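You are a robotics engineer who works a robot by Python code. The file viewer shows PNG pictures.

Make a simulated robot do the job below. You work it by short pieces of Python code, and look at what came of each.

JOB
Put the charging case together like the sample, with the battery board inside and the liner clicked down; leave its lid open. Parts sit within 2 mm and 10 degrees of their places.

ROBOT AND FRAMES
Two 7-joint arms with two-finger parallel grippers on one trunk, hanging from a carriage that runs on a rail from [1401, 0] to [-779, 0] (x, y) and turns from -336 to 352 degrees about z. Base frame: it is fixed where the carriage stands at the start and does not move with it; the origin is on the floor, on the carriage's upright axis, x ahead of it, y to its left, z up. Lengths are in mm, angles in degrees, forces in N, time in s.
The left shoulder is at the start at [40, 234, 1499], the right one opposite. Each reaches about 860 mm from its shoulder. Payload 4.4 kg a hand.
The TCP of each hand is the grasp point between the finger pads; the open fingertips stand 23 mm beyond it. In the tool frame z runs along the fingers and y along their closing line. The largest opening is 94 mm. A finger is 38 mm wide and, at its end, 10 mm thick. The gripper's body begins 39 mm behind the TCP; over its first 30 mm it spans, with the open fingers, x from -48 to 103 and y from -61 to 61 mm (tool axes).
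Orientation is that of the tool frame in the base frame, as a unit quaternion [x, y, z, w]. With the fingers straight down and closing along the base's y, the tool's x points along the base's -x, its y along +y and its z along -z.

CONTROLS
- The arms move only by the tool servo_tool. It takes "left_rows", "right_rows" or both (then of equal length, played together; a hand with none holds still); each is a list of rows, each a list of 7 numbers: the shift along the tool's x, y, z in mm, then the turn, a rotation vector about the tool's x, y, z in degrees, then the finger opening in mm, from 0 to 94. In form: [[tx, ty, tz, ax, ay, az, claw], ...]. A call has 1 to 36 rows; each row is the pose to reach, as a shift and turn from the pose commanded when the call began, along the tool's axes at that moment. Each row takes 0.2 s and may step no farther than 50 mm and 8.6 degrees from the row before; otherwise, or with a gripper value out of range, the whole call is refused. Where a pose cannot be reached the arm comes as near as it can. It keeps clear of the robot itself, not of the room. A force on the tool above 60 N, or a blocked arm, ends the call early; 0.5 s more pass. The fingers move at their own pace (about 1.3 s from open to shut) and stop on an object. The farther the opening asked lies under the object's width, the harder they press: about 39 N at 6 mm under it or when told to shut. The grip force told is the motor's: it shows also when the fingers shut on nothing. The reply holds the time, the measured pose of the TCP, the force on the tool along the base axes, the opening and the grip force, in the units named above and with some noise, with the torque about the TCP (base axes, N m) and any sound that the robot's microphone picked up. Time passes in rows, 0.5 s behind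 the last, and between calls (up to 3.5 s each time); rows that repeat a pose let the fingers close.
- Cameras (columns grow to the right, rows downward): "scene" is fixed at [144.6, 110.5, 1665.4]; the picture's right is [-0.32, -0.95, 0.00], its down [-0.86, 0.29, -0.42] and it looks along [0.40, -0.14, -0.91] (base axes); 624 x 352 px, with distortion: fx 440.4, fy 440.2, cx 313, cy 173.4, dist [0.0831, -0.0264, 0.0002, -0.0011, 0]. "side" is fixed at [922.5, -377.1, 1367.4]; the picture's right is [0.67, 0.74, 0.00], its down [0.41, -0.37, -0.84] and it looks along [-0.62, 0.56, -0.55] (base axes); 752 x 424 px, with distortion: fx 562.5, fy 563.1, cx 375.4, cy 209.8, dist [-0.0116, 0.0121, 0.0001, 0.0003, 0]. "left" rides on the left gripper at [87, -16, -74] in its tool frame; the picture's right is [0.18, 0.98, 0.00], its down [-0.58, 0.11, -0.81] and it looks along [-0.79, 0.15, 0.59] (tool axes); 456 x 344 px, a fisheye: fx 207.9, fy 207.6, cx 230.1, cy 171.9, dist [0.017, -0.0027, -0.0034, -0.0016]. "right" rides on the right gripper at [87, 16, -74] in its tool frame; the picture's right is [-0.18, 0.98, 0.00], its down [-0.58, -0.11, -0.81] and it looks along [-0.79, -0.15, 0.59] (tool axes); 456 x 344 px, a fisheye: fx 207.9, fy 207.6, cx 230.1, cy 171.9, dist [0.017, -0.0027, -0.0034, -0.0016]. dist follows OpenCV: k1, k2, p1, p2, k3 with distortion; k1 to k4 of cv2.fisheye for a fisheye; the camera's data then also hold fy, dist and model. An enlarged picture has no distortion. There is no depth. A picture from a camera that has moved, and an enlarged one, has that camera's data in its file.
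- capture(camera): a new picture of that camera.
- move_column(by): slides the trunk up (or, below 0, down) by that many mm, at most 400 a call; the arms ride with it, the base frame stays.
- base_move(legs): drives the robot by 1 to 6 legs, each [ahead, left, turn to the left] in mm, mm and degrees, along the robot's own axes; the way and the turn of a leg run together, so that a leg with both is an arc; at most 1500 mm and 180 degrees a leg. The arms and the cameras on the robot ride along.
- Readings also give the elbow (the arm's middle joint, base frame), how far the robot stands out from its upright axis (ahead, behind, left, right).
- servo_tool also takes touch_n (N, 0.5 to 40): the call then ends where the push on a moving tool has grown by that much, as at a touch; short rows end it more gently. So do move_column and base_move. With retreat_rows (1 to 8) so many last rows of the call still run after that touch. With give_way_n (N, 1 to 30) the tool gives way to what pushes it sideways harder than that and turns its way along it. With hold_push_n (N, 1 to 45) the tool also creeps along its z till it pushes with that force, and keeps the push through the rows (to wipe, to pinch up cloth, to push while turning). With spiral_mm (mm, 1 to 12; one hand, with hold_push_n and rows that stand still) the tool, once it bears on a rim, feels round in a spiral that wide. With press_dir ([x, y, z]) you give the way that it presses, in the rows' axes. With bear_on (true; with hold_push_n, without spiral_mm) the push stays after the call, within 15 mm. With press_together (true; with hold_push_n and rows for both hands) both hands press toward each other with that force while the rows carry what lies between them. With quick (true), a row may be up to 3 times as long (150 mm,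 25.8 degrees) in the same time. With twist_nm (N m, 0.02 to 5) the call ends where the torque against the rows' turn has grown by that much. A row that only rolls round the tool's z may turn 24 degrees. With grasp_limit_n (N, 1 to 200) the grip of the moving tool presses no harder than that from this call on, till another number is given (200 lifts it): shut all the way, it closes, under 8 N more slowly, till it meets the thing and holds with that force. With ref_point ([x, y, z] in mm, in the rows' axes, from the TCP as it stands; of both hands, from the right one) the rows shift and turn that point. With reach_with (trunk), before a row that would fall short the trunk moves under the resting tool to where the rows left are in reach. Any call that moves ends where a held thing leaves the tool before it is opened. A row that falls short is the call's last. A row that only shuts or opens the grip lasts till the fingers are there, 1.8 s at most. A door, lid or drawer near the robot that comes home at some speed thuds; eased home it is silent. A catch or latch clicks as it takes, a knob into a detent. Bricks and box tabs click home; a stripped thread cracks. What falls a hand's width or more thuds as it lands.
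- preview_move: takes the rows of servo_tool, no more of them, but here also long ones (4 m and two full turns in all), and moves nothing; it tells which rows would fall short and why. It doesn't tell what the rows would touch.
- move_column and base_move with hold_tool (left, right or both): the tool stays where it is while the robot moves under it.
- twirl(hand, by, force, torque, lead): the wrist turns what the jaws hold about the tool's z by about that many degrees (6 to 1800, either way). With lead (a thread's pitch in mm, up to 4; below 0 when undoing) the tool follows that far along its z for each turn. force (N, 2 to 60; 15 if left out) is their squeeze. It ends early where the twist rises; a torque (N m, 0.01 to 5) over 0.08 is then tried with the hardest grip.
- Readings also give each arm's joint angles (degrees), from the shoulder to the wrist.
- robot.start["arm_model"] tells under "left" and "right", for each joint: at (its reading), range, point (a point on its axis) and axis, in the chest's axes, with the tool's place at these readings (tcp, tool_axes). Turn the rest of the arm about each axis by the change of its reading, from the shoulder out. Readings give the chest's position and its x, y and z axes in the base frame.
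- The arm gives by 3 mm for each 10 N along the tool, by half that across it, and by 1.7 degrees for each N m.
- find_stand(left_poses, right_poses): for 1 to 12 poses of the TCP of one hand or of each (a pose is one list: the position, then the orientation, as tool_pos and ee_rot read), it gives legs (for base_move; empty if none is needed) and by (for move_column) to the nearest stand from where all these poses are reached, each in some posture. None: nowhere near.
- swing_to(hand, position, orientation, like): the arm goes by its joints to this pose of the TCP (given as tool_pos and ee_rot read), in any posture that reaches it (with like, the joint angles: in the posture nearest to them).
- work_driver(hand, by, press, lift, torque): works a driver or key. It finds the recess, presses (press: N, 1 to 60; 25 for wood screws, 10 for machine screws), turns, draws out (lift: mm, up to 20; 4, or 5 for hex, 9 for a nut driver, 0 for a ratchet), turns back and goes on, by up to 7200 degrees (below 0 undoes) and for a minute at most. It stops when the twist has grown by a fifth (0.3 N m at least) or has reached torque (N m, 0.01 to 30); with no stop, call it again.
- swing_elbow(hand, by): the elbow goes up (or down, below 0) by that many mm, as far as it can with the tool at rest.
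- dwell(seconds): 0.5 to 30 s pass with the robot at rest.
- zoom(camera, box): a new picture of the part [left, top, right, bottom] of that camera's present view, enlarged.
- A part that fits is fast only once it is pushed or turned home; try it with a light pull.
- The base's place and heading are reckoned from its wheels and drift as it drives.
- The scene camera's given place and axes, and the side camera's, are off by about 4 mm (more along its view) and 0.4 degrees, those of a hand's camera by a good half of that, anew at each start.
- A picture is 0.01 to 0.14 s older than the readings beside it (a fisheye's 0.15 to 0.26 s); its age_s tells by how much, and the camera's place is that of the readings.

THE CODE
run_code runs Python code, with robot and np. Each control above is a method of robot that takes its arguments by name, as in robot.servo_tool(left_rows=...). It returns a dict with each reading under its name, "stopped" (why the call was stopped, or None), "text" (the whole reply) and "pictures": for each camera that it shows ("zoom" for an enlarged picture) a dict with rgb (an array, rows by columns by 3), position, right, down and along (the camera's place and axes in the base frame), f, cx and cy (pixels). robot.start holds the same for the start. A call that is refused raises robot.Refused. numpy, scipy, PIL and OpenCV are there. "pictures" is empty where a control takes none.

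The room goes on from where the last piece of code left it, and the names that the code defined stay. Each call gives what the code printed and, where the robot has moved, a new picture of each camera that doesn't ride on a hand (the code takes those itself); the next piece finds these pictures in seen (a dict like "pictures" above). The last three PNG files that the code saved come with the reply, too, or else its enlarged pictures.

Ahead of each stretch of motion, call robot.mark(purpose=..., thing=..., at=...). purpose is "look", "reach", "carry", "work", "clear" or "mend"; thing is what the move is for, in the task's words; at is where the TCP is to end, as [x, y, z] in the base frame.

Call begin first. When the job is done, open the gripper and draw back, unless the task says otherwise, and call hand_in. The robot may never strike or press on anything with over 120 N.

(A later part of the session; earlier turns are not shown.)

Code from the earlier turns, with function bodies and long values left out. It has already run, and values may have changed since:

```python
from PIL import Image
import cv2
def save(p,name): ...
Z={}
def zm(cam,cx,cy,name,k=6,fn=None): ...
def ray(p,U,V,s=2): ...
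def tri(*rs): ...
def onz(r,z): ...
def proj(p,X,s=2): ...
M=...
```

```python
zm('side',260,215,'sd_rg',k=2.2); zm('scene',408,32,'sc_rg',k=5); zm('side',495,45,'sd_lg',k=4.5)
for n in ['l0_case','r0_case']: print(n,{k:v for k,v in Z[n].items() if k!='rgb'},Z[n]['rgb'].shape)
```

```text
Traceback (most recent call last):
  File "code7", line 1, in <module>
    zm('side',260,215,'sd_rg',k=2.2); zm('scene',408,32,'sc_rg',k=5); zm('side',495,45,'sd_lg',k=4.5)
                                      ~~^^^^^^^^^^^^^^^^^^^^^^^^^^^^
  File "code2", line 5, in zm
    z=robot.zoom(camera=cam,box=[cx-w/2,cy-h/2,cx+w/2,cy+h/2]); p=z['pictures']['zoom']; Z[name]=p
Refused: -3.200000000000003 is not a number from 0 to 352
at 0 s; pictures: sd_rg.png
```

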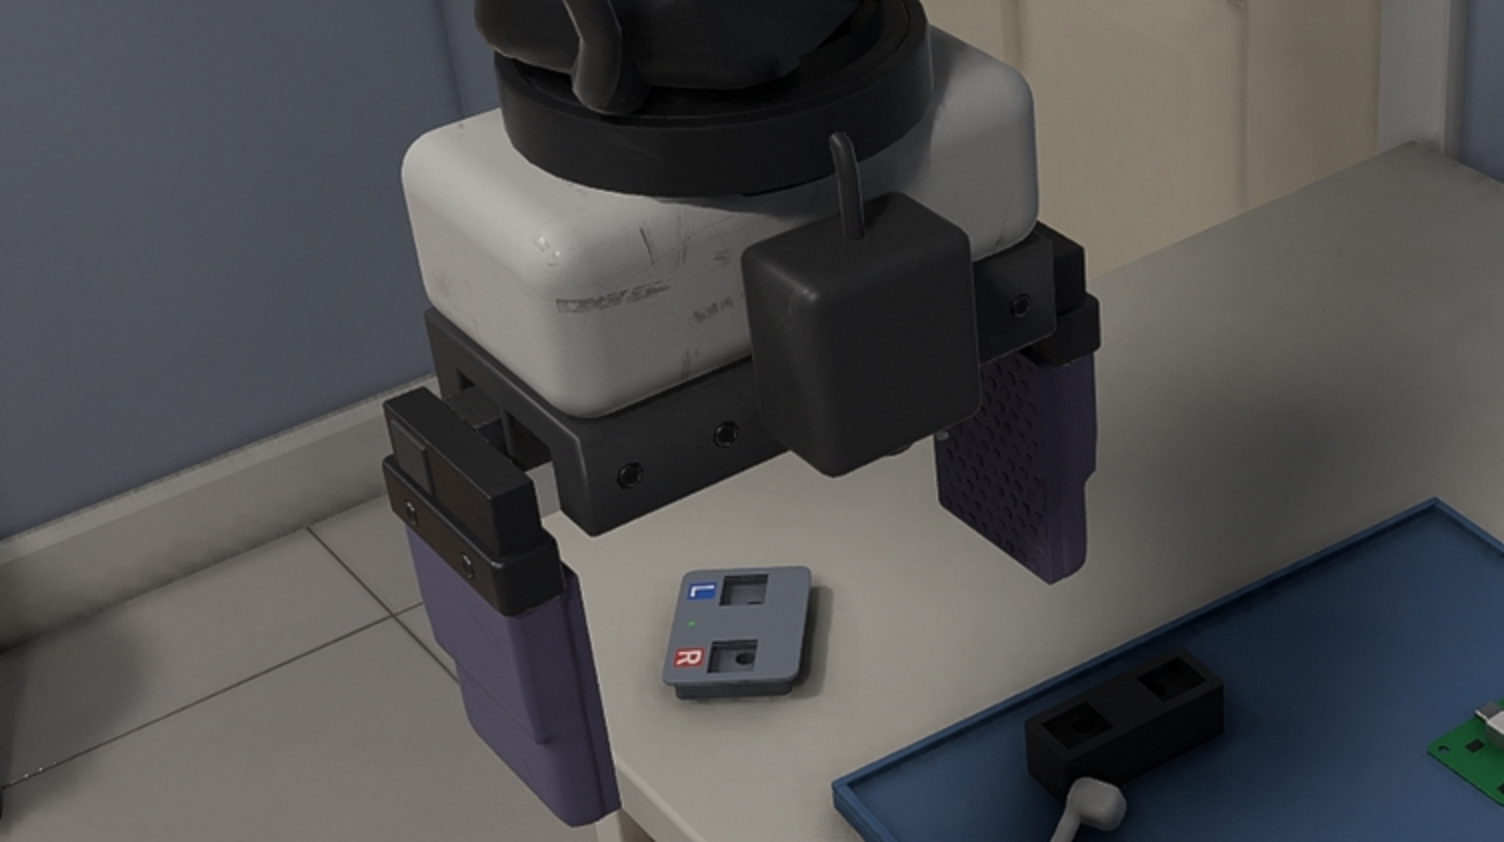

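```python
WH={'scene':(624,352),'side':(752,424),'left':(456,344),'right':(456,344)}
for n in Z: Z[n]['cam']='scene' if n.startswith('sc') else 'side' if n.startswith('sd') else 'left' if (n.startswith('l0') or n.endswith('left')) else 'right'
def zm(cam,cx,cy,name,k=6,show=True,gain=1):
    W,H=WH[cam]
    w,h=W/k,H/k
    if cam in('left','right'): h=w
    cx=min(max(cx,w/2+.01),W-w/2-.01); cy=min(max(cy,h/2+.01),H-h/2-.01)
    z=robot.zoom(camera=cam,box=[float(cx-w/2),float(cy-h/2),float(cx+w/2),float(cy+h/2)]); p=z['pictures']['zoom']; p['cam']=cam; Z[name]=p
    if show:
        im=Image.fromarray(np.clip(p['rgb']*float(gain),0,255).astype('uint8'))
        im=im.resize((im.width*2,im.height*2),Image.BICUBIC); im.save(name+'.png')
    return p
zm('scene',408,32,'sc_rg',k=5,gain=1.6); zm('side',495,45,'sd_lg',k=4.5,gain=1.6); zm('scene',170,155,'sc_lg',k=5,gain=1.6)
for n in ['l0_case','r0_case']: print(n,{k:v for k,v in Z[n].items() if k!='rgb'},Z[n]['rgb'].shape)
```

```text
l0_case {'position': array([ 381.5,  230.6, 1192. ]), 'right': array([-0.18,  0.98, -0.  ]), 'down': array([0.58, 0.11, 0.81]), 'along': array([ 0.79,  0.15, -0.59]), 'f': 477.1, 'cx': 558.4, 'cy': 541.1, 'age_s': 0.181, 'cam': 'left'} (456, 456, 3)
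r0_case {'position': array([ 501.7, -176.7, 1168.6]), 'right': array([ 0.18,  0.98, -0.  ]), 'down': array([ 0.58, -0.11,  0.81]), 'along': array([ 0.79, -0.15, -0.59]), 'f': 286.7, 'cx': -158.8, 'cy': 614.5, 'age_s': 0.199, 'cam': 'right'} (456, 456, 3)
at 0 s; pictures: sc_rg.png, sd_lg.png, sc_lg.png
```

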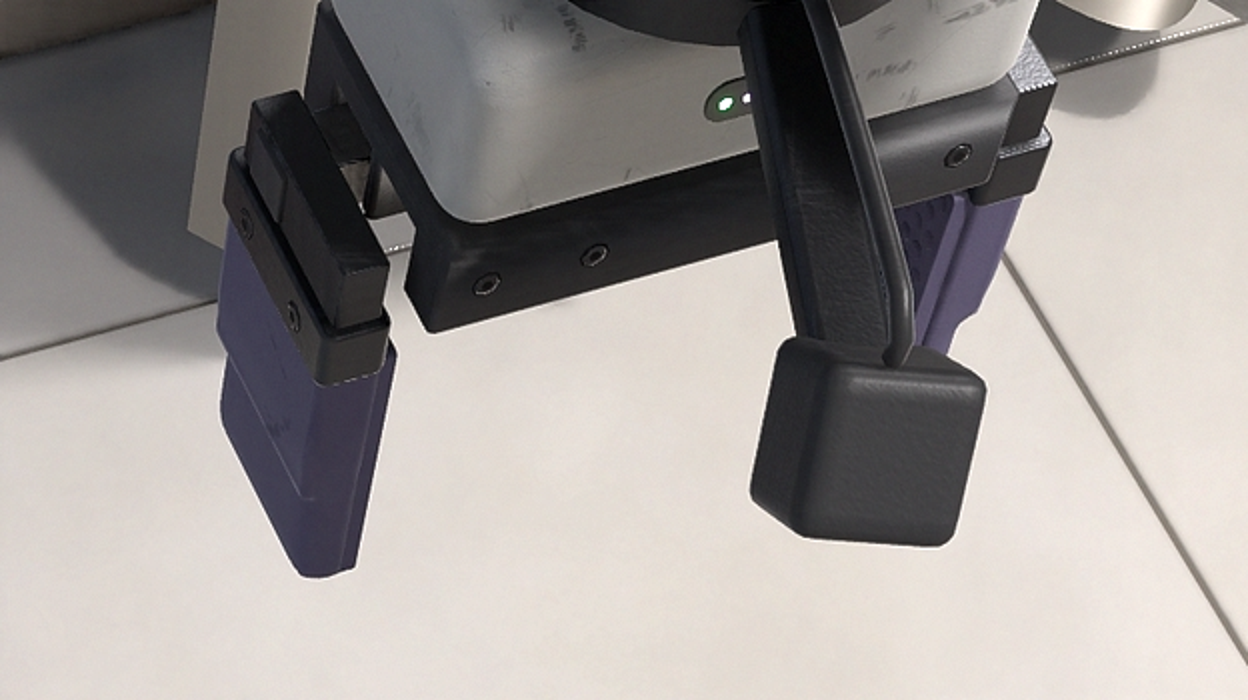

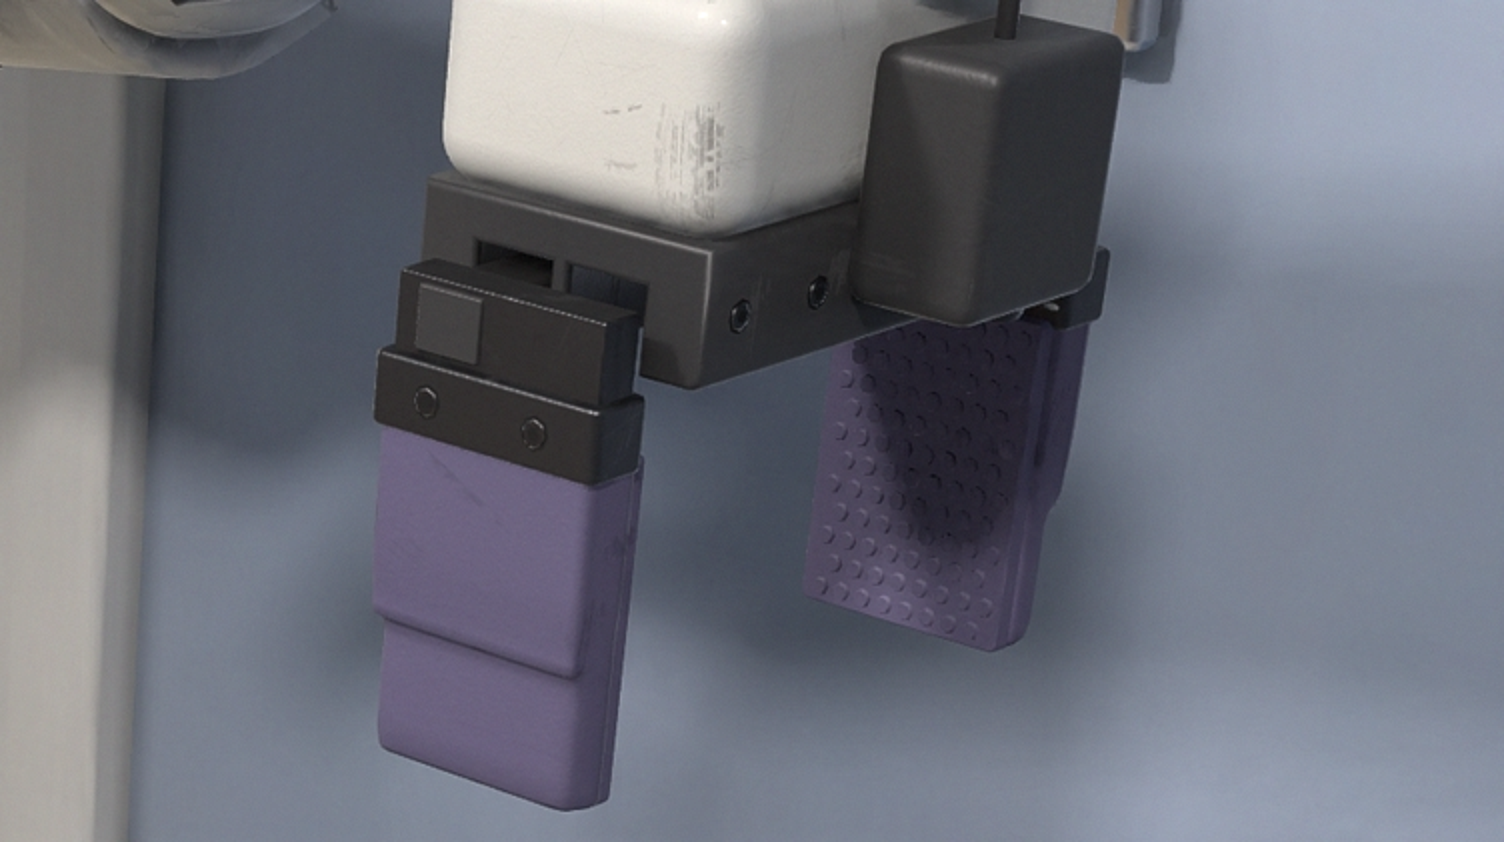

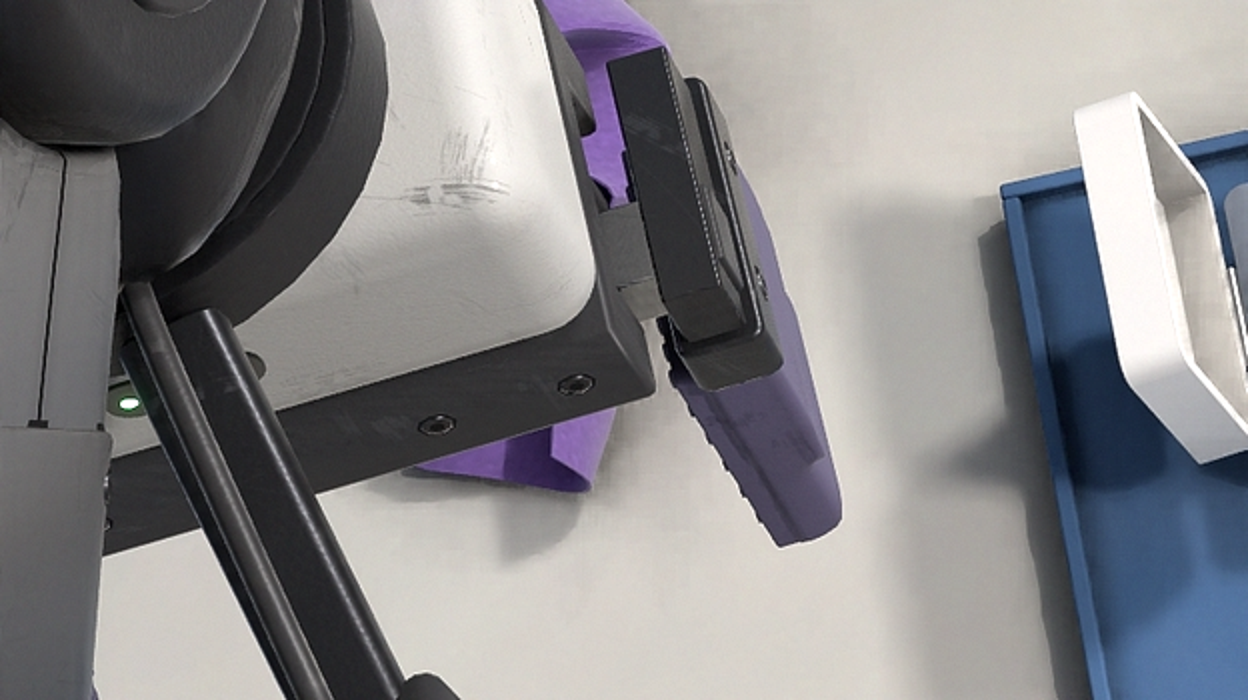

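```python
for i in range(2):
    r=robot.capture(camera='right'); print(r['text'], r.keys(), r['pictures']['right']['position'])
zm('right',235,190,'r0_self',k=1.5,gain=1.6); zm('left',225,185,'l0_self',k=1.5,gain=1.6)
for n in ['r0_self','l0_self']: print({k:v for k,v in Z[n].items() if k!='rgb'},Z[n]['rgb'].shape)
print(robot.preview_move(right_rows=[[0,0,10,0,0,0,94]])['text'])
```

```text
taken dict_keys(['stopped', 'text', 'taken', 'pictures']) [ 501.7 -176.7 1168.6]
taken dict_keys(['stopped', 'text', 'taken', 'pictures']) [ 501.7 -176.7 1168.6]
{'position': array([ 501.7, -176.7, 1168.6]), 'right': array([ 0.18,  0.98, -0.  ]), 'down': array([ 0.58, -0.11,  0.81]), 'along': array([ 0.79, -0.15, -0.59]), 'f': 178.3, 'cx': 214.8, 'cy': 184.0, 'age_s': 0.199, 'cam': 'right'} (456, 456, 3)
{'position': array([ 381.5,  230.6, 1192. ]), 'right': array([-0.18,  0.98, -0.  ]), 'down': array([0.58, 0.11, 0.81]), 'along': array([ 0.79,  0.15, -0.59]), 'f': 183.3, 'cx': 241.2, 'cy': 195.4, 'age_s': 0.181, 'cam': 'left'} (456, 456, 3)
every row is in reach
at 0 s; pictures: scene, side, r0_self.png, l0_self.png
```

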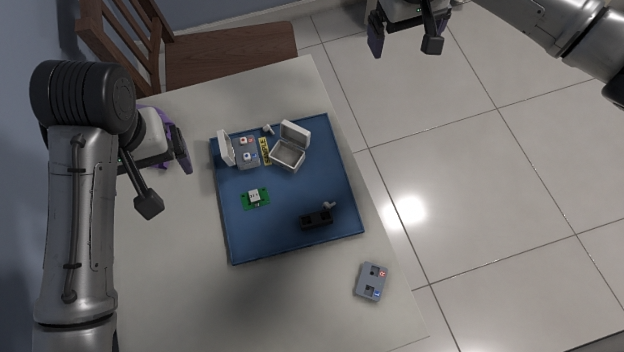

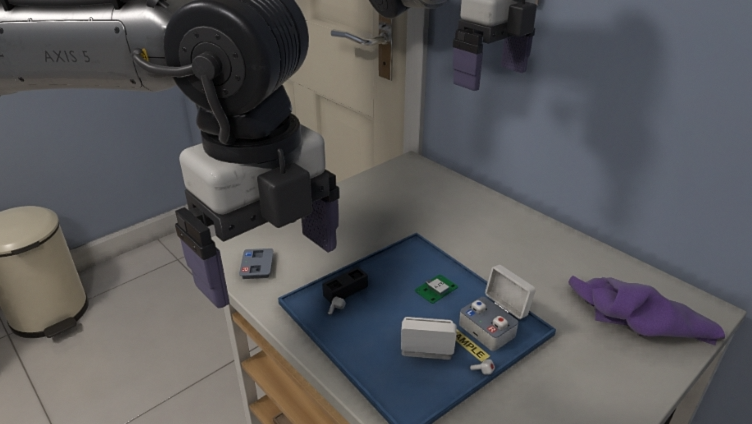

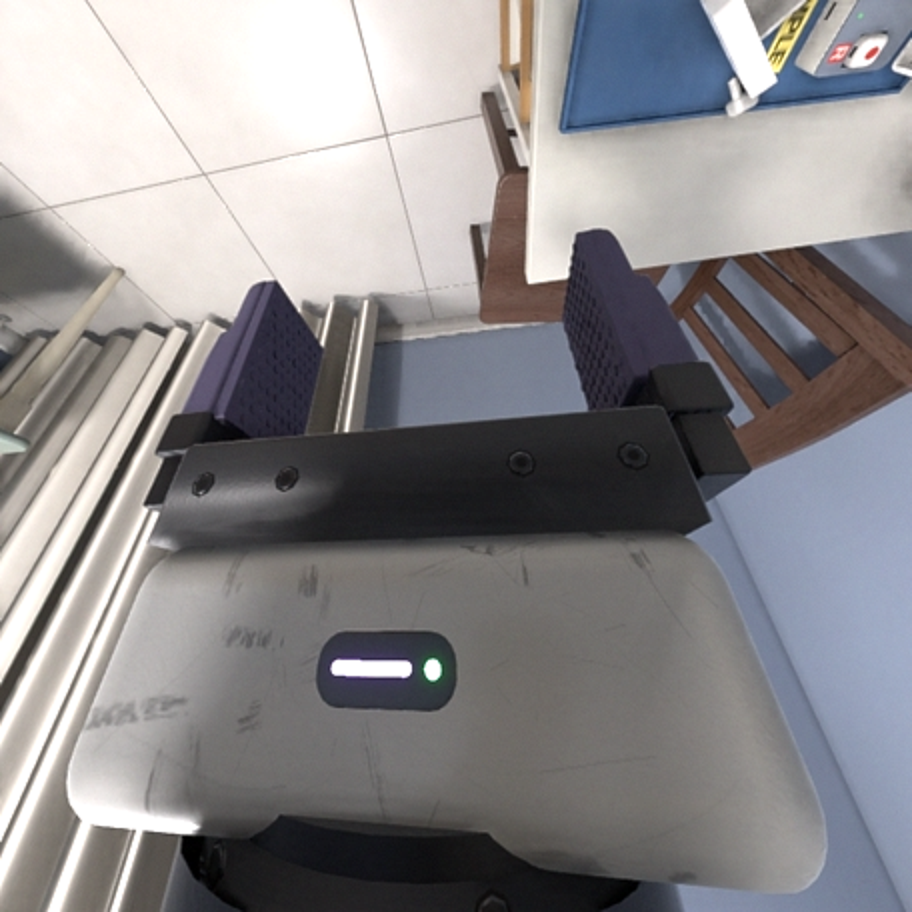

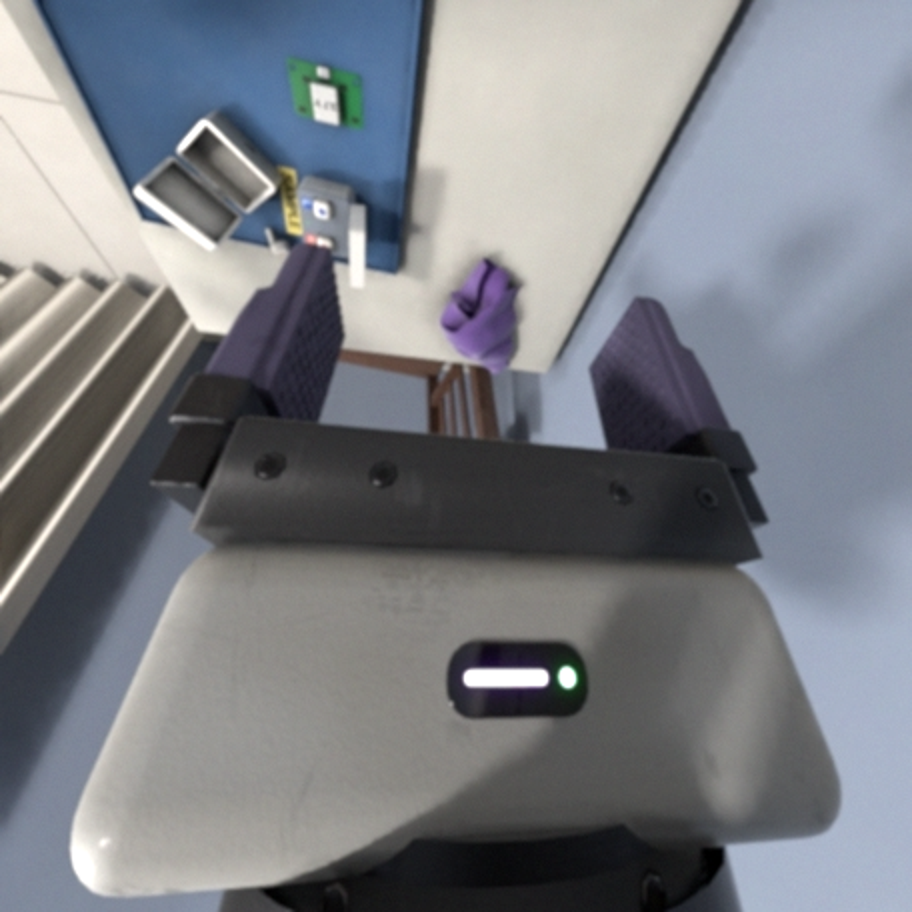

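```python
from scipy.spatial.transform import Rotation as Rot
from scipy.optimize import least_squares
def Rv(v): return Rot.from_rotvec(np.radians(v)).as_matrix()
Rdown=np.diag([-1.,1,-1])
T0={'left':(np.array([467.9,248.2,1118.8]),Rdown),'right':(np.array([588.2,-195.2,1095.3]),Rdown)}
for n in Z: Z[n].setdefault('tools',T0)
M['led_s']+= [('l0_case',661,642),('r0_case',375,663)]
M['blue_s']+=[('l0_case',698,614.5),('r0_case',485,589)]
M['red_s']+=[('r0_case',393,724)]
M['lab2']+=[('l0_case',611,673),('r0_case',237,753)] if False else [('l0_case',611,673)]
M['holeA']+=[('l0_case',785.5,278)]
M['holeB']+=[('l0_case',624,237),('r0_case',656,61)]
M['chip1']+=[('l0_case',786.5,377),('r0_case',738,200)]
M['chip2']+=[('l0_case',648,348.5),('r0_case',563,254)]
M['chip3']+=[('l0_case',659,270.5),('r0_case',674,96)]
M['lab3']=[('sc_case',559,585),('l0_case',630,504),('r0_case',362,533)]
M['cFL']=[('sc_case',617,461),('sd_case',760,85),('l0_case',563,551),('r0_case',342,577)]
M['cFR']=[('sc_case',914,611),('sd_case',226,43),('l0_case',399,390),('r0_case',303,420)]
M['cBL']=[('sc_case',740,279),('l0_case',502,605)]
M['cBR']=[('sc_case',1027,421),('l0_case',334,459),('r0_case',159,573)]
# tool features: (hand, feature, pic,U,V)
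TF=[]
def addT(h,pic,**k): pass
def AT(h,pic,l):
    for f,u,v in l: TF.append((h,f,pic,u,v))
AT('right','r0_self',[(('s',1,-1,1),203,484),(('s',1,-1,2),287,478),(('s',1,1,2),521,462),(('s',1,1,1),634,455),(('led',),432,669),(('r',1,-1,0),188,446),(('r',1,1,0),662,406),(('r',1,-1,1),149,544),(('r',1,1,1),711,521),(('t',1,-1),275,282),(('t',-1,-1),323,350),(('t',1,1),579,235),(('t',-1,1),563,315)])
AT('left','l0_self',[(('s',1,-1,1),269,465),(('s',1,-1,2),383,474),(('s',1,1,2),620,492),(('s',1,1,1),707,497),(('led',),567,677),(('r',1,-1,0),240,418),(('r',1,1,0),723,459),(('r',1,-1,1),193,529),(('r',1,1,1),762,557),(('t',1,-1),329,250),(('t',-1,-1),344,332),(('t',1,1),636,298),(('t',-1,1),589,368)])
AT('right','sc_rg',[(('s',1,1,1),487,284),(('s',1,1,2),595,255),(('s',1,-1,1),958,155),(('led',),725,103),(('r',1,1,0),433,333),(('f',1,1),291,317),(('f',-1,1),245,224),(('t',1,1),355,568)])
AT('left','sc_lg',[(('s',1,-1,1),576,384),(('s',1,-1,2),437,425),(('led',),128,403),(('r',1,-1,0),655,393),(('f',1,-1),761,283),(('f',-1,-1),730,155),(('t',1,-1),779,547)])
AT('left','sd_lg',[(('s',-1,-1,1),740,316),(('s',-1,-1,2),818,292),(('f',1,-1),426,402),(('f',-1,-1),533,434),(('r',-1,-1,0),695,389),(('r',-1,-1,1),712,251),(('t',1,1),804,597),(('t',-1,1),993,652),(('t',-1,-1),609,799)])
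AT('right','sd_rg',[(('s',-1,-1,1),629,475),(('s',-1,-1,2),726,434),(('s',-1,1,1),1021,305),(('f',1,-1),410,512),(('f',-1,-1),467,567),(('r',-1,-1,0),595,536),(('r',-1,-1,1),581,440),(('t',1,1),939,503),(('t',-1,1),1050,584),(('t',-1,-1),621,806)])
g0=np.array([25,42,23,-48, 25,10,-80, 24,48,-39,-58, 10,60,-35, 18.5,47,23.])
def tf(f,g):
    if f[0]=='s': return np.array([f[1]*g[0],f[2]*g[f[3]],g[3]])
    if f[0]=='led': return g[4:7]
    if f[0]=='r': return np.array([f[1]*g[7],f[2]*g[8],g[9+f[3]]])
    if f[0]=='f': return np.array([f[1]*g[11],f[2]*g[12],g[13]])
    if f[0]=='t': return np.array([f[1]*g[14],f[2]*g[15],g[16]])
CAMS=['scene','side','left','right']
COR={c:np.zeros(6) for c in CAMS}
def cor(p,C=None):
    if isinstance(p,str): p=Z[p]
    c=(C or COR)[p['cam']]
    A=np.stack([p['right'],p['down'],p['along']],1)
    q=dict(p); q['position']=p['position']+A@c[:3]; B=A@Rv(c[3:])
    q['right'],q['down'],q['along']=B.T
    return q
def BA(verbose=True):
    global COR,G,PW
    names=list(M)
    X0=np.concatenate([np.concatenate([COR[c] for c in CAMS]),g0,np.zeros(12)]+[tri(*[ray(*a) for a in M[n]])[0] for n in names])
    def res(x,lab=False):
        C={c:x[6*i:6*i+6] for i,c in enumerate(CAMS)}; g=x[24:41]; dt=x[41:53].reshape(2,6); P=x[53:].reshape(-1,3)
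        cache={}
        def cp(n):
            if n not in cache: cache[n]=cor(n,C)
            return cache[n]
        r=[];L=[]
        for n,X in zip(names,P):
            for pic,u,v in M[n]:
                q=cp(pic); s=1.2 if q['cam'] in('scene','side') else 1.5
                r.append((proj(q,X)-[u,v])/s);L.append((n,pic))
        for h,f,pic,u,v in TF:
            t,R=Z[pic]['tools'][h]; q=cp(pic)
            if q['cam']!=h:
                d=dt[int(h=='right')]; t=t+d[:3]; R=R@Rv(d[3:])
            r.append((proj(q,t+R@tf(f,g))-[u,v])/(3 if f[0] in 'tr' else 1.3));L.append((f,pic))
        if lab: return r,L
        for c in CAMS:
            r.append(C[c]/(np.array([3,3,4,.3,.3,.3])*(1 if c in('scene','side') else .6)))
        r.append((dt/np.array([.5,.5,.5,.1,.1,.1])).ravel())
        r.append((g[14:17]-[18.5,47,22.7])/.5)
        return np.concatenate(r)
    s=least_squares(res,X0,loss='soft_l1')
    x=s.x; COR={c:x[6*i:6*i+6] for i,c in enumerate(CAMS)}; G=x[24:41]; PW=dict(zip(names,x[53:].reshape(-1,3)))
    print(COR,G,x[41:53],s.cost)
    r,L=res(x,True)
    for a,b in zip(r,L):
        if np.linalg.norm(a)>2: print('big',b,a)
    if verbose:
        for n in PW: print(n,PW[n])
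BA()
```

```text
{'scene': array([-0.93,  2.08,  1.72, -0.19, -0.41,  0.04]), 'side': array([-0.22, -1.34,  1.47,  0.08,  0.11,  0.13]), 'left': array([ 1.77,  0.78,  0.07,  0.12,  0.02, -0.01]), 'right': array([-1.19, -1.42,  1.45, -0.14, -0.18, -0.01])} [ 26.31  39.42  21.57 -48.46  27.67   6.53 -75.48  25.75  46.81 -39.79 -58.63  10.1   62.43 -32.92  18.48  47.86  22.61] [ 0.31 -0.03  0.08  0.02 -0.03 -0.02 -0.26  0.17 -0.22 -0.01  0.02 -0.04] 49.26873568932713
big ('lab2', 'l0_case') [ 0.21 -4.18]
big ('cFL', 'l0_case') [3.69 0.21]
big ('cFL', 'r0_case') [0.   3.97]
big ('cFR', 'sc_case') [-5.95 -0.51]
big ('cFR', 'l0_case') [-1.16 -4.03]
big ('cBL', 'l0_case') [-0.03  3.87]
big ('cBR', 'l0_case') [-2.12  1.94]
led_s [608.02  94.83 834.36]
blue_s [589.84 113.26 842.5 ]
red_s [628.79 110.33 842.4 ]
lab1 [641.73  77.26 808.21]
lab2 [640.57  61.29 808.29]
holeA [491.3  146.85 809.96]
holeB [490.34  98.84 809.94]
chip1 [518.28 144.4  810.61]
chip2 [518.39 100.38 810.68]
chip3 [496.61 107.78 810.65]
led_l [259.33 -56.52 811.62]
lR1 [297.39 -54.22 811.37]
lR2 [287.28 -67.27 811.4 ]
lR3 [272.89 -56.04 811.25]
lR4 [282.88 -43.1  811.06]
lL1 [266.8 -30.4 811.4]
lL2 [256.65 -43.25 811.4 ]
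lL3 [242.22 -32.   811.42]
lL4 [252.34 -19.03 811.35]
h1 [427.13  47.07 830.48]
h2 [425.65  28.74 830.17]
h3 [409.51  30.2  830.18]
h4 [411.1   48.23 830.29]
h5 [424.01   8.   829.95]
h6 [422.8  -10.3  830.11]
h7 [406.63  -8.91 830.23]
h8 [408.18   9.49 830.15]
reddot [660.32  55.46 820.95]
lab3 [572.21  82.59 807.7 ]
cFL [580.46  66.92 831.8 ]
cFR [535.6   27.07 831.96]
cBL [609.36  35.26 830.36]
cBR [564.35  -4.44 831.67]
at 0 s; pictures: none, as the robot has not moved
```

```python
for k in ['cFL','cFR','cBL','cBR']: M.pop(k)
M['lab2']=M['lab2'][:2]
BA(False)
def Rz(a): return Rv([0,0,a])
def ortho(pic,o,R,hw,hh,sc=10,grid=5,gain=1.):
    q=cor(pic); xs=(np.arange(int(2*hw*sc))+.5)/sc-hw; ys=hh-(np.arange(int(2*hh*sc))+.5)/sc
    X,Y=np.meshgrid(xs,ys); P=np.asarray(o)+X[...,None]*R[:,0]+Y[...,None]*R[:,1]
    uv=proj(q,P,s=1).astype('float32')
    im=cv2.remap(q['rgb'].astype('uint8'),uv[...,0],uv[...,1],cv2.INTER_CUBIC)
    im=np.clip(im*gain,0,255).astype('uint8')
    if grid:
        ov=im.copy()
        for x in np.arange(-(hw//grid)*grid,hw,grid):
            u=int((x+hw)*sc); cv2.line(ov,(u,0),(u,im.shape[0]),(255,255,0) if x else (255,0,0),1); cv2.putText(im,'%d'%x,(u+1,10),0,.35,(255,255,0));cv2.putText(ov,'%d'%x,(u+1,10),0,.35,(255,255,0))
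        for y in np.arange(-(hh//grid)*grid,hh,grid):
            v=int((hh-y)*sc); cv2.line(ov,(0,v),(im.shape[1],v),(255,255,0) if y else (255,0,0),1); cv2.putText(im,'%d'%y,(1,v-1),0,.35,(255,255,0));cv2.putText(ov,'%d'%y,(1,v-1),0,.35,(255,255,0))
        im=cv2.addWeighted(ov,.3,im,.7,0)
    return im
def sv(im,n): Image.fromarray(im).save(n+'.png')
Co=np.array([572.5,31.2,832.3]); Ca=-138.3
sv(np.hstack([ortho(n,Co,Rz(Ca),42,34,sc=7,gain=1.3) for n in ['sc_case','l0_case','r0_case']]),'a')
Bo=np.array([505.5,122.6,809.9]); Ba=-91
sv(np.hstack([ortho(n,Bo,Rz(Ba),36,28,sc=10,gain=1.3) for n in ['sc_board','sd_board']]),'b')
Lo=np.array([270.5,-42,811.3]); La=-38.2
sv(np.hstack([ortho(n,Lo,Rz(La),40,32,sc=10,gain=1.3) for n in ['sc_liner','sd_liner']]),'c')
```

```text
{'scene': array([-0.96,  2.12,  1.21, -0.19, -0.4 ,  0.03]), 'side': array([-0.15, -1.3 ,  1.  ,  0.09,  0.1 ,  0.13]), 'left': array([1.77, 0.77, 0.01, 0.12, 0.02, 0.  ]), 'right': array([-1.16, -1.42,  1.37, -0.13, -0.2 , -0.01])} [ 26.33  39.44  21.58 -48.48  27.69   6.53 -75.51  25.78  46.84 -39.81 -58.66  10.1   62.46 -32.93  18.5   47.89  22.63] [ 0.26  0.07  0.22  0.03 -0.03 -0.01 -0.19  0.01 -0.11 -0.01  0.02 -0.04] 23.78452359279494
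at 0 s; pictures: a.png, b.png, c.png
```

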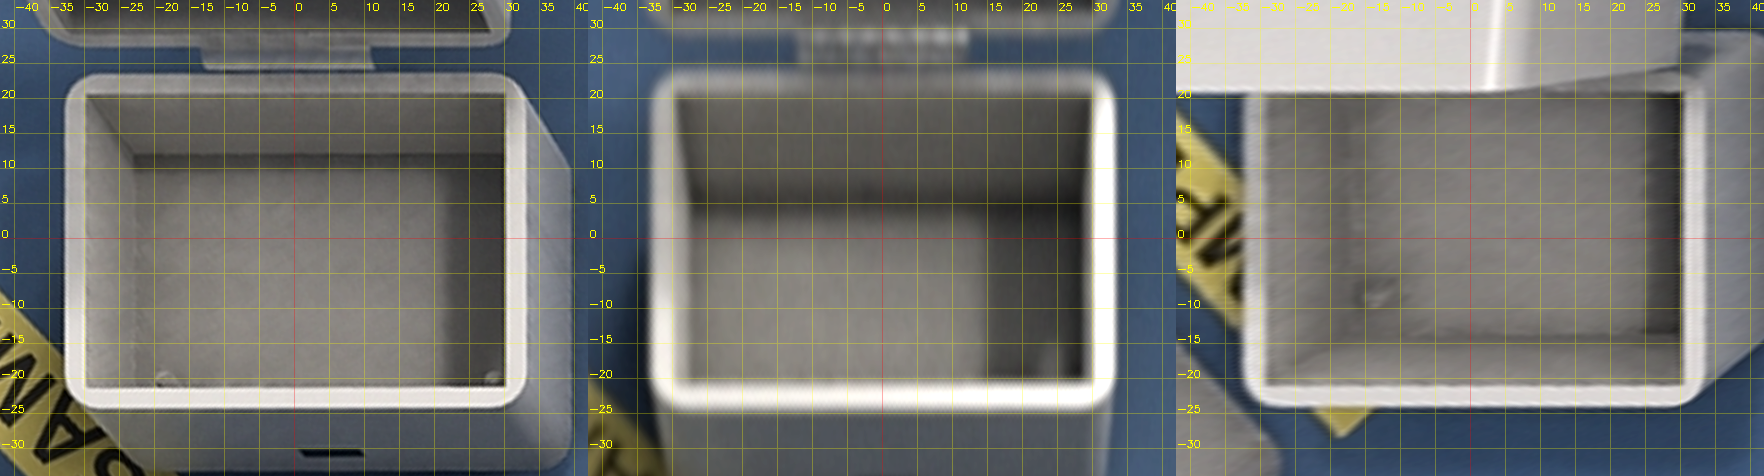

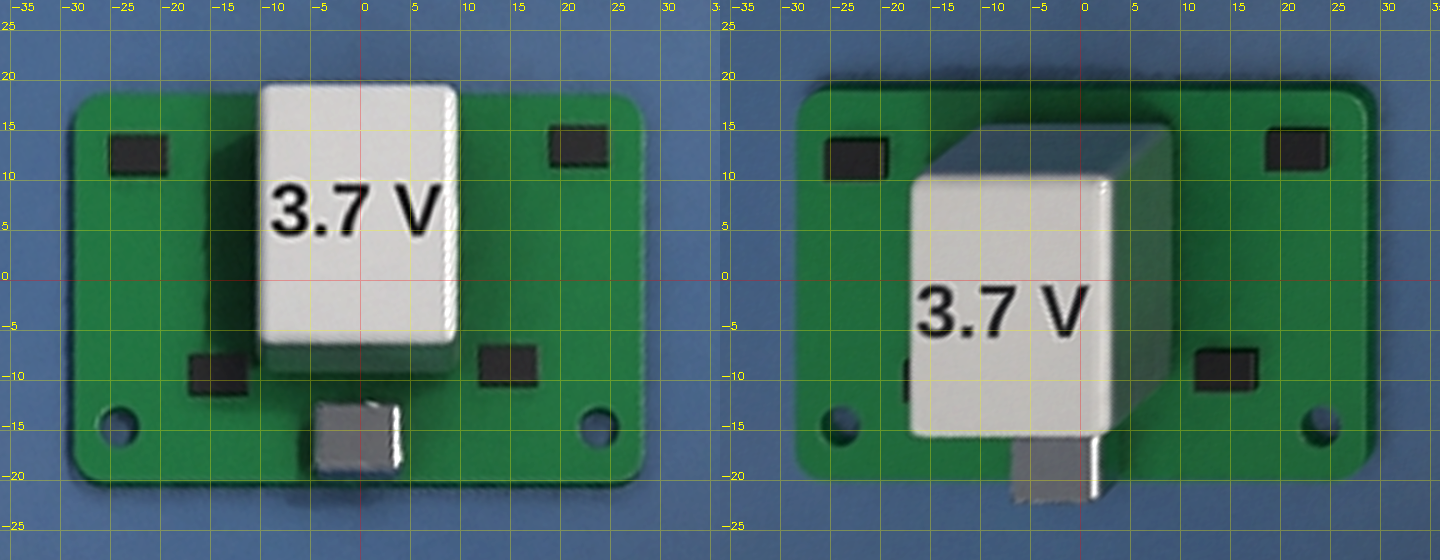

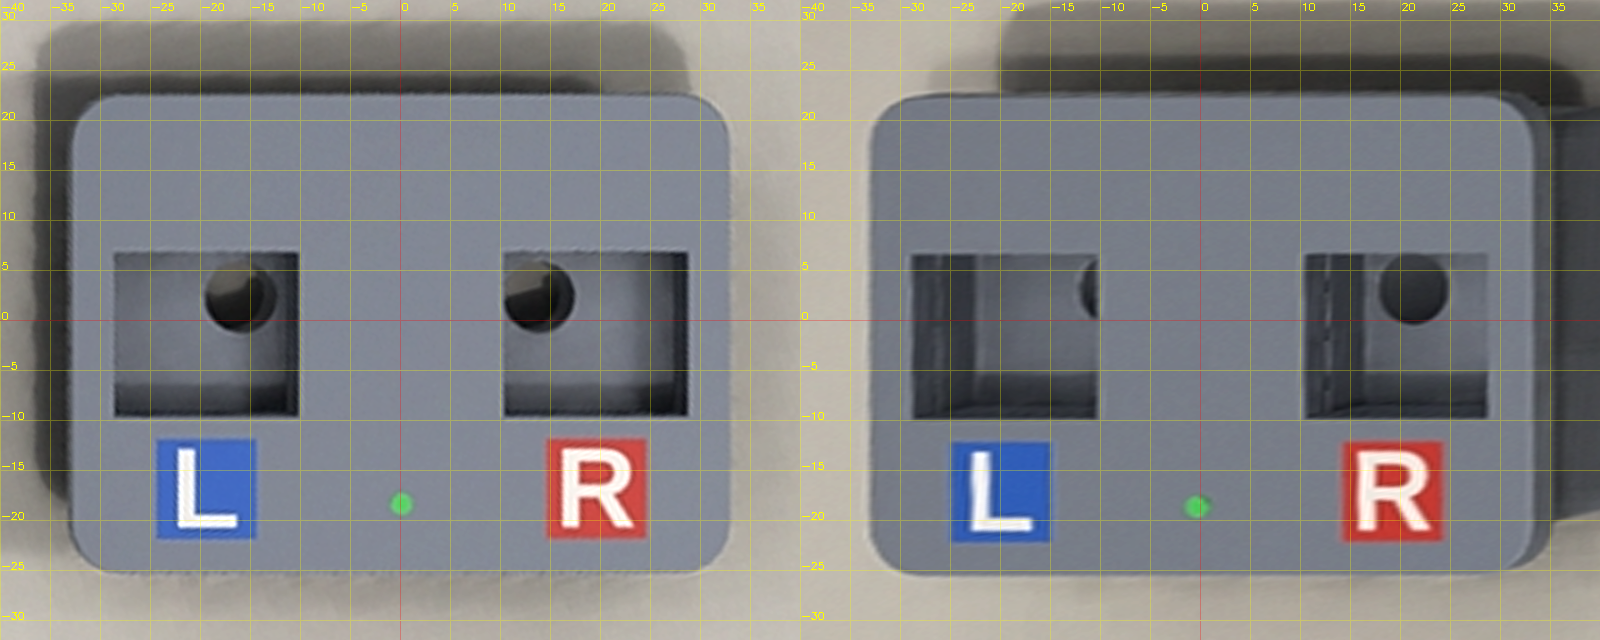

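```python
Co=Co+Rz(Ca)@[.1,-.2,0]; Bo=Bo+Rz(Ba)@[-.1,-.6,0]; Lo=Lo+Rz(La)@[0,-1.35,0]
def up(pic):
    p=Z[pic]['rgb'].astype('uint8'); return cv2.resize(p,None,fx=2,fy=2,interpolation=cv2.INTER_CUBIC)
def budsdf(P,sx,sh):
    hx,hy,hz,r,L,rs=sh
    q=np.abs(P)-(np.array([hx,hy,hz])-r); d1=np.linalg.norm(np.maximum(q,0),axis=-1)+np.minimum(q.max(-1),0)-r
    a=np.hypot(P[...,0]-sx*4.5,P[...,1]-3.4)-rs+.7; zc=-(hz+L)/2; b=np.abs(P[...,2]-zc)-(hz+L)/2+.7
    d2=np.hypot(np.maximum(a,0),np.maximum(b,0))+np.minimum(np.maximum(a,b),0)-.7
    return np.minimum(d1,d2)
def rays(q,UV):
    u=(UV[:,0]+.5)/2-.5; v=(UV[:,1]+.5)/2-.5
    d=q['along']+np.outer((u-q['cx'])/q['f'],q['right'])+np.outer((v-q['cy'])/q['f'],q['down'])
    return q['position'],d/np.linalg.norm(d,axis=1)[:,None]
def silh(q,UV,t,R,sx,sh):
    o,d=rays(q,UV); s0=d@(t-o); S=s0[:,None]+np.linspace(-26,26,105)
    P=(o+S[...,None]*d[:,None,:]-t)@R
    return budsdf(P,sx,sh).min(1)
def grab(pic,rect,excl=[],fg=[]):
    im=up(pic); m=np.zeros(im.shape[:2],'uint8'); x0,y0,x1,y1=rect
    sub=im[max(y0-30,0):y1+30,max(x0-30,0):x1+30].copy(); ox,oy=max(x0-30,0),max(y0-30,0)
    m=np.zeros(sub.shape[:2],'uint8'); m[y0-oy:y1-oy,x0-ox:x1-ox]=2
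    s=sub.astype(float); g=(s[...,0]>0.78*s[...,2])&(s[...,0]>30)&~((s[...,1]>1.25*s[...,2])&(s[...,1]>.7*s[...,0]))
    m[(m==2)&g]=3
    for x,y,r in fg: cv2.circle(m,(x-ox,y-oy),r,1,-1)
    cv2.grabCut(sub,m,None,np.zeros((1,65)),np.zeros((1,65)),3,cv2.GC_INIT_WITH_MASK)
    c=max(cv2.findContours(((m==1)|(m==3)).astype('uint8'),cv2.RETR_EXTERNAL,cv2.CHAIN_APPROX_NONE)[0],key=len)[:,0]+[ox,oy]
    return c[::4].astype(float)
SH=np.array([8.5,7.5,6.5,4.5,17,3.])
cR=[('sc_case',grab('sc_case',(525,80,685,225))),('sd_case',grab('sd_case',(985,525,1290,722)))]
cL=[('sc_hold',grab('sc_hold',(638,205,820,315),fg=[(675,287,14)])),('sd_hold',grab('sd_hold',(552,472,778,698)))]
def drawbud(pic,t,R,sx,pts=None,half=170,q=None,gain=1.5):
    q=q or cor(pic); im=np.clip(up(pic)*gain,0,255).astype('uint8'); c=proj(q,t-R[:,2]*7).astype(int)
    x0,y0=max(c[0]-half,0),max(c[1]-half,0)
    U,V=np.meshgrid(np.arange(x0,x0+2*half,2),np.arange(y0,y0+2*half,2))
    d=silh(q,np.stack([U.ravel(),V.ravel()],1)+.5,t,R,sx,SH).reshape(U.shape)
    d=cv2.resize(d,None,fx=2,fy=2); sub=np.zeros((2*half,2*half,3),'uint8'); s=im[y0:y0+2*half,x0:x0+2*half]; sub[:s.shape[0],:s.shape[1]]=s
    cv2.drawContours(sub,cv2.findContours((d<0).astype('uint8'),cv2.RETR_EXTERNAL,cv2.CHAIN_APPROX_NONE)[0],-1,(0,255,0),1)
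    if pts is not None:
        for p in pts: cv2.circle(sub,(int(p[0]-x0),int(p[1]-y0)),1,(255,0,255),-1)
    for P,col in [([0,0,SH[2]],(255,255,0)),([0,-SH[1],0],(255,0,0))]:
        u=proj(q,t+R@P)-[x0,y0]; cv2.circle(sub,(int(u[0]),int(u[1])),3,col,-1)
    return cv2.resize(sub,(440,440))
def fitbud(cs,dots,t,R,sx,free=False):
    def res(x):
        tt=t+x[:3];RR=R@Rv(x[3:6]); sh=x[6:] if free else SH
        r=[silh(cor(p),c,tt,RR,sx,sh) for p,c in cs]
        for p,u,v in dots:
            o,d=ray(cor(p),u,v); r.append(3*np.cross(tt+RR[:,2]*sh[2]-o,d))
        return np.concatenate(r)
    s=least_squares(res,np.r_[np.zeros(6),SH] if free else np.zeros(6),loss='soft_l1',f_scale=.2,diff_step=None,max_nfev=60)
    return t+s.x[:3],R@Rv(s.x[3:6]),s.cost,s.x[6:]
def nrm(v): v=np.asarray(v,float); return v/np.linalg.norm(v)
BUD={}
for nm,sx,cs,dots,h,tp in [('R',-1,cR,[('sc_case',560,108),('sd_case',1252,614)],[('sc_case',582,136),('sd_case',1198,622)],[('sc_case',665,209),('sd_case',1000,634)]),('L',1,cL,[('sc_hold',675,287)],[('sc_hold',700,266),('sd_hold',690,552)],[('sc_hold',803,229),('sd_hold',584,679)])]:
    hc=tri(*[ray(cor(a),u,v) for a,u,v in h])[0]; tc=tri(*[ray(cor(a),u,v) for a,u,v in tp])[0]
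    z=nrm(hc-tc); x=nrm(np.cross([0,0,1],z)); R=np.stack([x,np.cross(z,x),z],1)
    out=[fitbud(cs,dots,hc,R@Rz(a),sx) for a in (0,90,180,270)]
    print(nm,[round(o[2],2) for o in out]); b=min(out,key=lambda o:o[2]); BUD[nm]=b[:2]; print(b[0],'\n',b[1]); print(fitbud(cs,dots,b[0],b[1],sx,True))
sv(np.hstack([drawbud(p,*BUD['R'],-1,c) for p,c in cR]+[drawbud(p,*BUD['L'],1,c) for p,c in cL]),'a')
```

```text
R [np.float64(9.46), np.float64(50.7), np.float64(35.45), np.float64(9.52)]
[655.55  52.99 817.57] 
 [[-0.26 -0.58  0.77]
 [ 0.94  0.01  0.33]
 [-0.2   0.81  0.55]]
(array([655.53,  52.95, 817.49]), array([[-0.24, -0.61,  0.76],
       [ 0.94,  0.06,  0.35],
       [-0.25,  0.79,  0.55]]), np.float64(1.5888023901999464), array([ 8.79,  7.81,  6.59,  4.78, 13.5 ,  3.07]))
L [np.float64(16.91), np.float64(35.88), np.float64(66.78), np.float64(41.35)]
[438.11 -11.02 816.8 ] 
 [[-0.93  0.1  -0.36]
 [-0.37 -0.42  0.83]
 [-0.07  0.9   0.42]]
(array([437.94, -11.06, 816.71]), array([[-0.92,  0.15, -0.36],
       [-0.39, -0.42,  0.82],
       [-0.03,  0.9 ,  0.44]]), np.float64(10.604237393336671), array([ 8.71,  7.7 ,  6.57,  4.57, 13.65,  3.15]))
at 0 s; pictures: a.png
```

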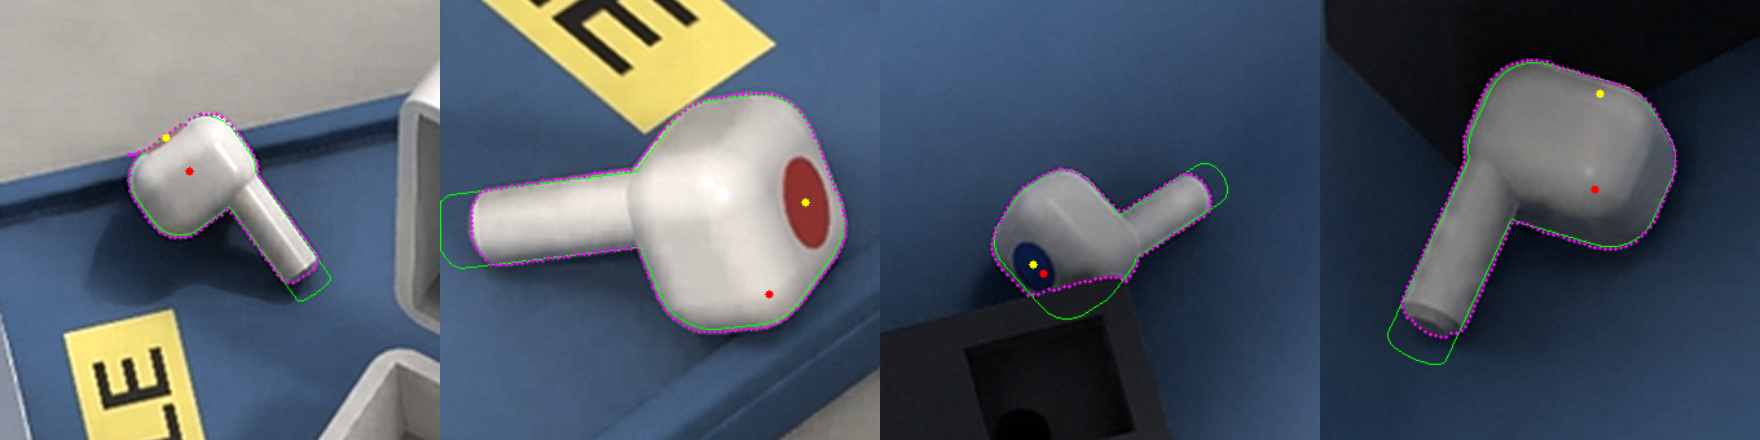

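```python
SH=np.array([8.65,7.65,6.5,4.65,13.55,3.03])
c=cL[0][1]; cL[0]=('sc_hold',c[c[:,1]<292])
for nm,sx,cs,dots in [('R',-1,cR,[('sc_case',560,108),('sd_case',1252,614)]),('L',1,cL,[('sc_hold',675,287)])]:
    out=[fitbud(cs,dots,BUD[nm][0],BUD[nm][1]@Rz(a),sx) for a in (0,90,180,270)]
    print(nm,[(round(o[2],2),o[1][2]) for o in out]); b=min(out,key=lambda o:o[2]); BUD[nm]=b[:2]; print(b[0],'\n',b[1])
def T(*a): return tri(*[ray(cor(p),u,v) for p,u,v in a])
def incase(X): return Rz(Ca).T@(X-Co)
for n,a in {'lid in TL':[('sc_case',757,88),('l0_case',424,697)],'lid in TR':[('sc_case',1060,236),('l0_case',241,550)],'lid in BL':[('sc_case',754,235),('l0_case',480,630)],'lid in BR':[('sc_case',1045,377),('l0_case',305,487)],'post':[('sc_case',673,482),('r0_case',289,582)]}.items():
    x,e=T(*a); print(n,x,incase(x),e)
for n,a in {'slid TR':[('sc_case',65,165),('sd_sample',1204,176),('r0_case',528,768)],'slid TL':[('sc_case',130,470),('r0_case',733,541)],'slid BL':[('sc_case',200,556),('sd_sample',710,197),('r0_case',594,534)],'hinge1':[('sc_case',201,477),('sd_sample',808,311)],'hinge2':[('sc_case',177,360),('sd_sample',969,423)]}.items():
    x,e=T(*a); print(n,x,e)
Ho=np.mean([PW['h%d'%i] for i in range(1,9)],0); d=PW['h1']+PW['h4']-PW['h6']-PW['h7']; Ha=np.degrees(np.arctan2(d[1],d[0])); print(Ho,Ha)
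sv(np.hstack([ortho(n,Ho,Rz(Ha),42,30,sc=10,gain=3.5) for n in ['sc_hold','sd_hold']]),'a')
zm('side',300,305,'sd_tc1',gain=1.8); zm('side',540,335,'sd_tc2',gain=1.8)
# box on the hand's -x side
for n,u,v in [('bl',965,326),('br',1090,283),('tl',1000,70)]:
    o,d=ray(cor('sd_lg'),u,v); t,R=T0['left']; o=R.T@(o-t); d=R.T@d; print(n,o+d*(-47.5-o[0])/d[0])
```

```text
R [(np.float64(2.79), array([-0.24,  0.8 ,  0.55])), (np.float64(28.73), array([0.79, 0.57, 0.22])), (np.float64(40.78), array([ 0.3 , -0.93,  0.22])), (np.float64(2.79), array([-0.24,  0.8 ,  0.55]))]
[655.54  52.97 817.52] 
 [[-0.25 -0.6   0.76]
 [ 0.94  0.05  0.34]
 [-0.24  0.8   0.55]]
L [(np.float64(2.63), array([-0.05,  0.9 ,  0.44])), (np.float64(2.63), array([-0.05,  0.9 ,  0.44])), (np.float64(29.32), array([-0.99,  0.09,  0.07])), (np.float64(29.32), array([-0.99,  0.09,  0.07]))]
[437.98 -11.07 816.73] 
 [[-0.92  0.12 -0.36]
 [-0.38 -0.42  0.82]
 [-0.05  0.9   0.44]]
lid in TL [615.64  26.1  881.79] [-28.92  32.7   49.49] [0.23, 0.23]
lid in TR [574.61 -15.08 875.9 ] [29.11 36.16 43.6 ] [0.29, 0.29]
lid in BL [611.04  31.28 842.09] [-28.92  25.78   9.79] [0.24, 0.24]
lid in BR [567.56  -9.   842.39] [30.33 26.93 10.09] [1.06, 1.06]
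post [580.38  57.31 816.44] [-23.36 -14.05 -15.86] [0.72, 0.72]
slid TR [641.37 143.34 878.93] [0.26, 0.85, 0.9]
slid TL [581.07 147.23 879.86] [0.92, 0.92]
slid BL [581.71 141.15 839.83] [0.31, 0.88, 0.63]
hinge1 [599.25 137.3  835.33] [0.22, 0.22]
hinge2 [623.33 135.55 835.61] [0.13, 0.13]
[416.8   19.   830.19] 85.61014194365168
bl [-47.5  -15.04 -47.09]
br [-47.5   14.96 -47.5 ]
tl [-47.5  -15.08 -81.93]
at 0 s; pictures: a.png, sd_tc1.png, sd_tc2.png
```

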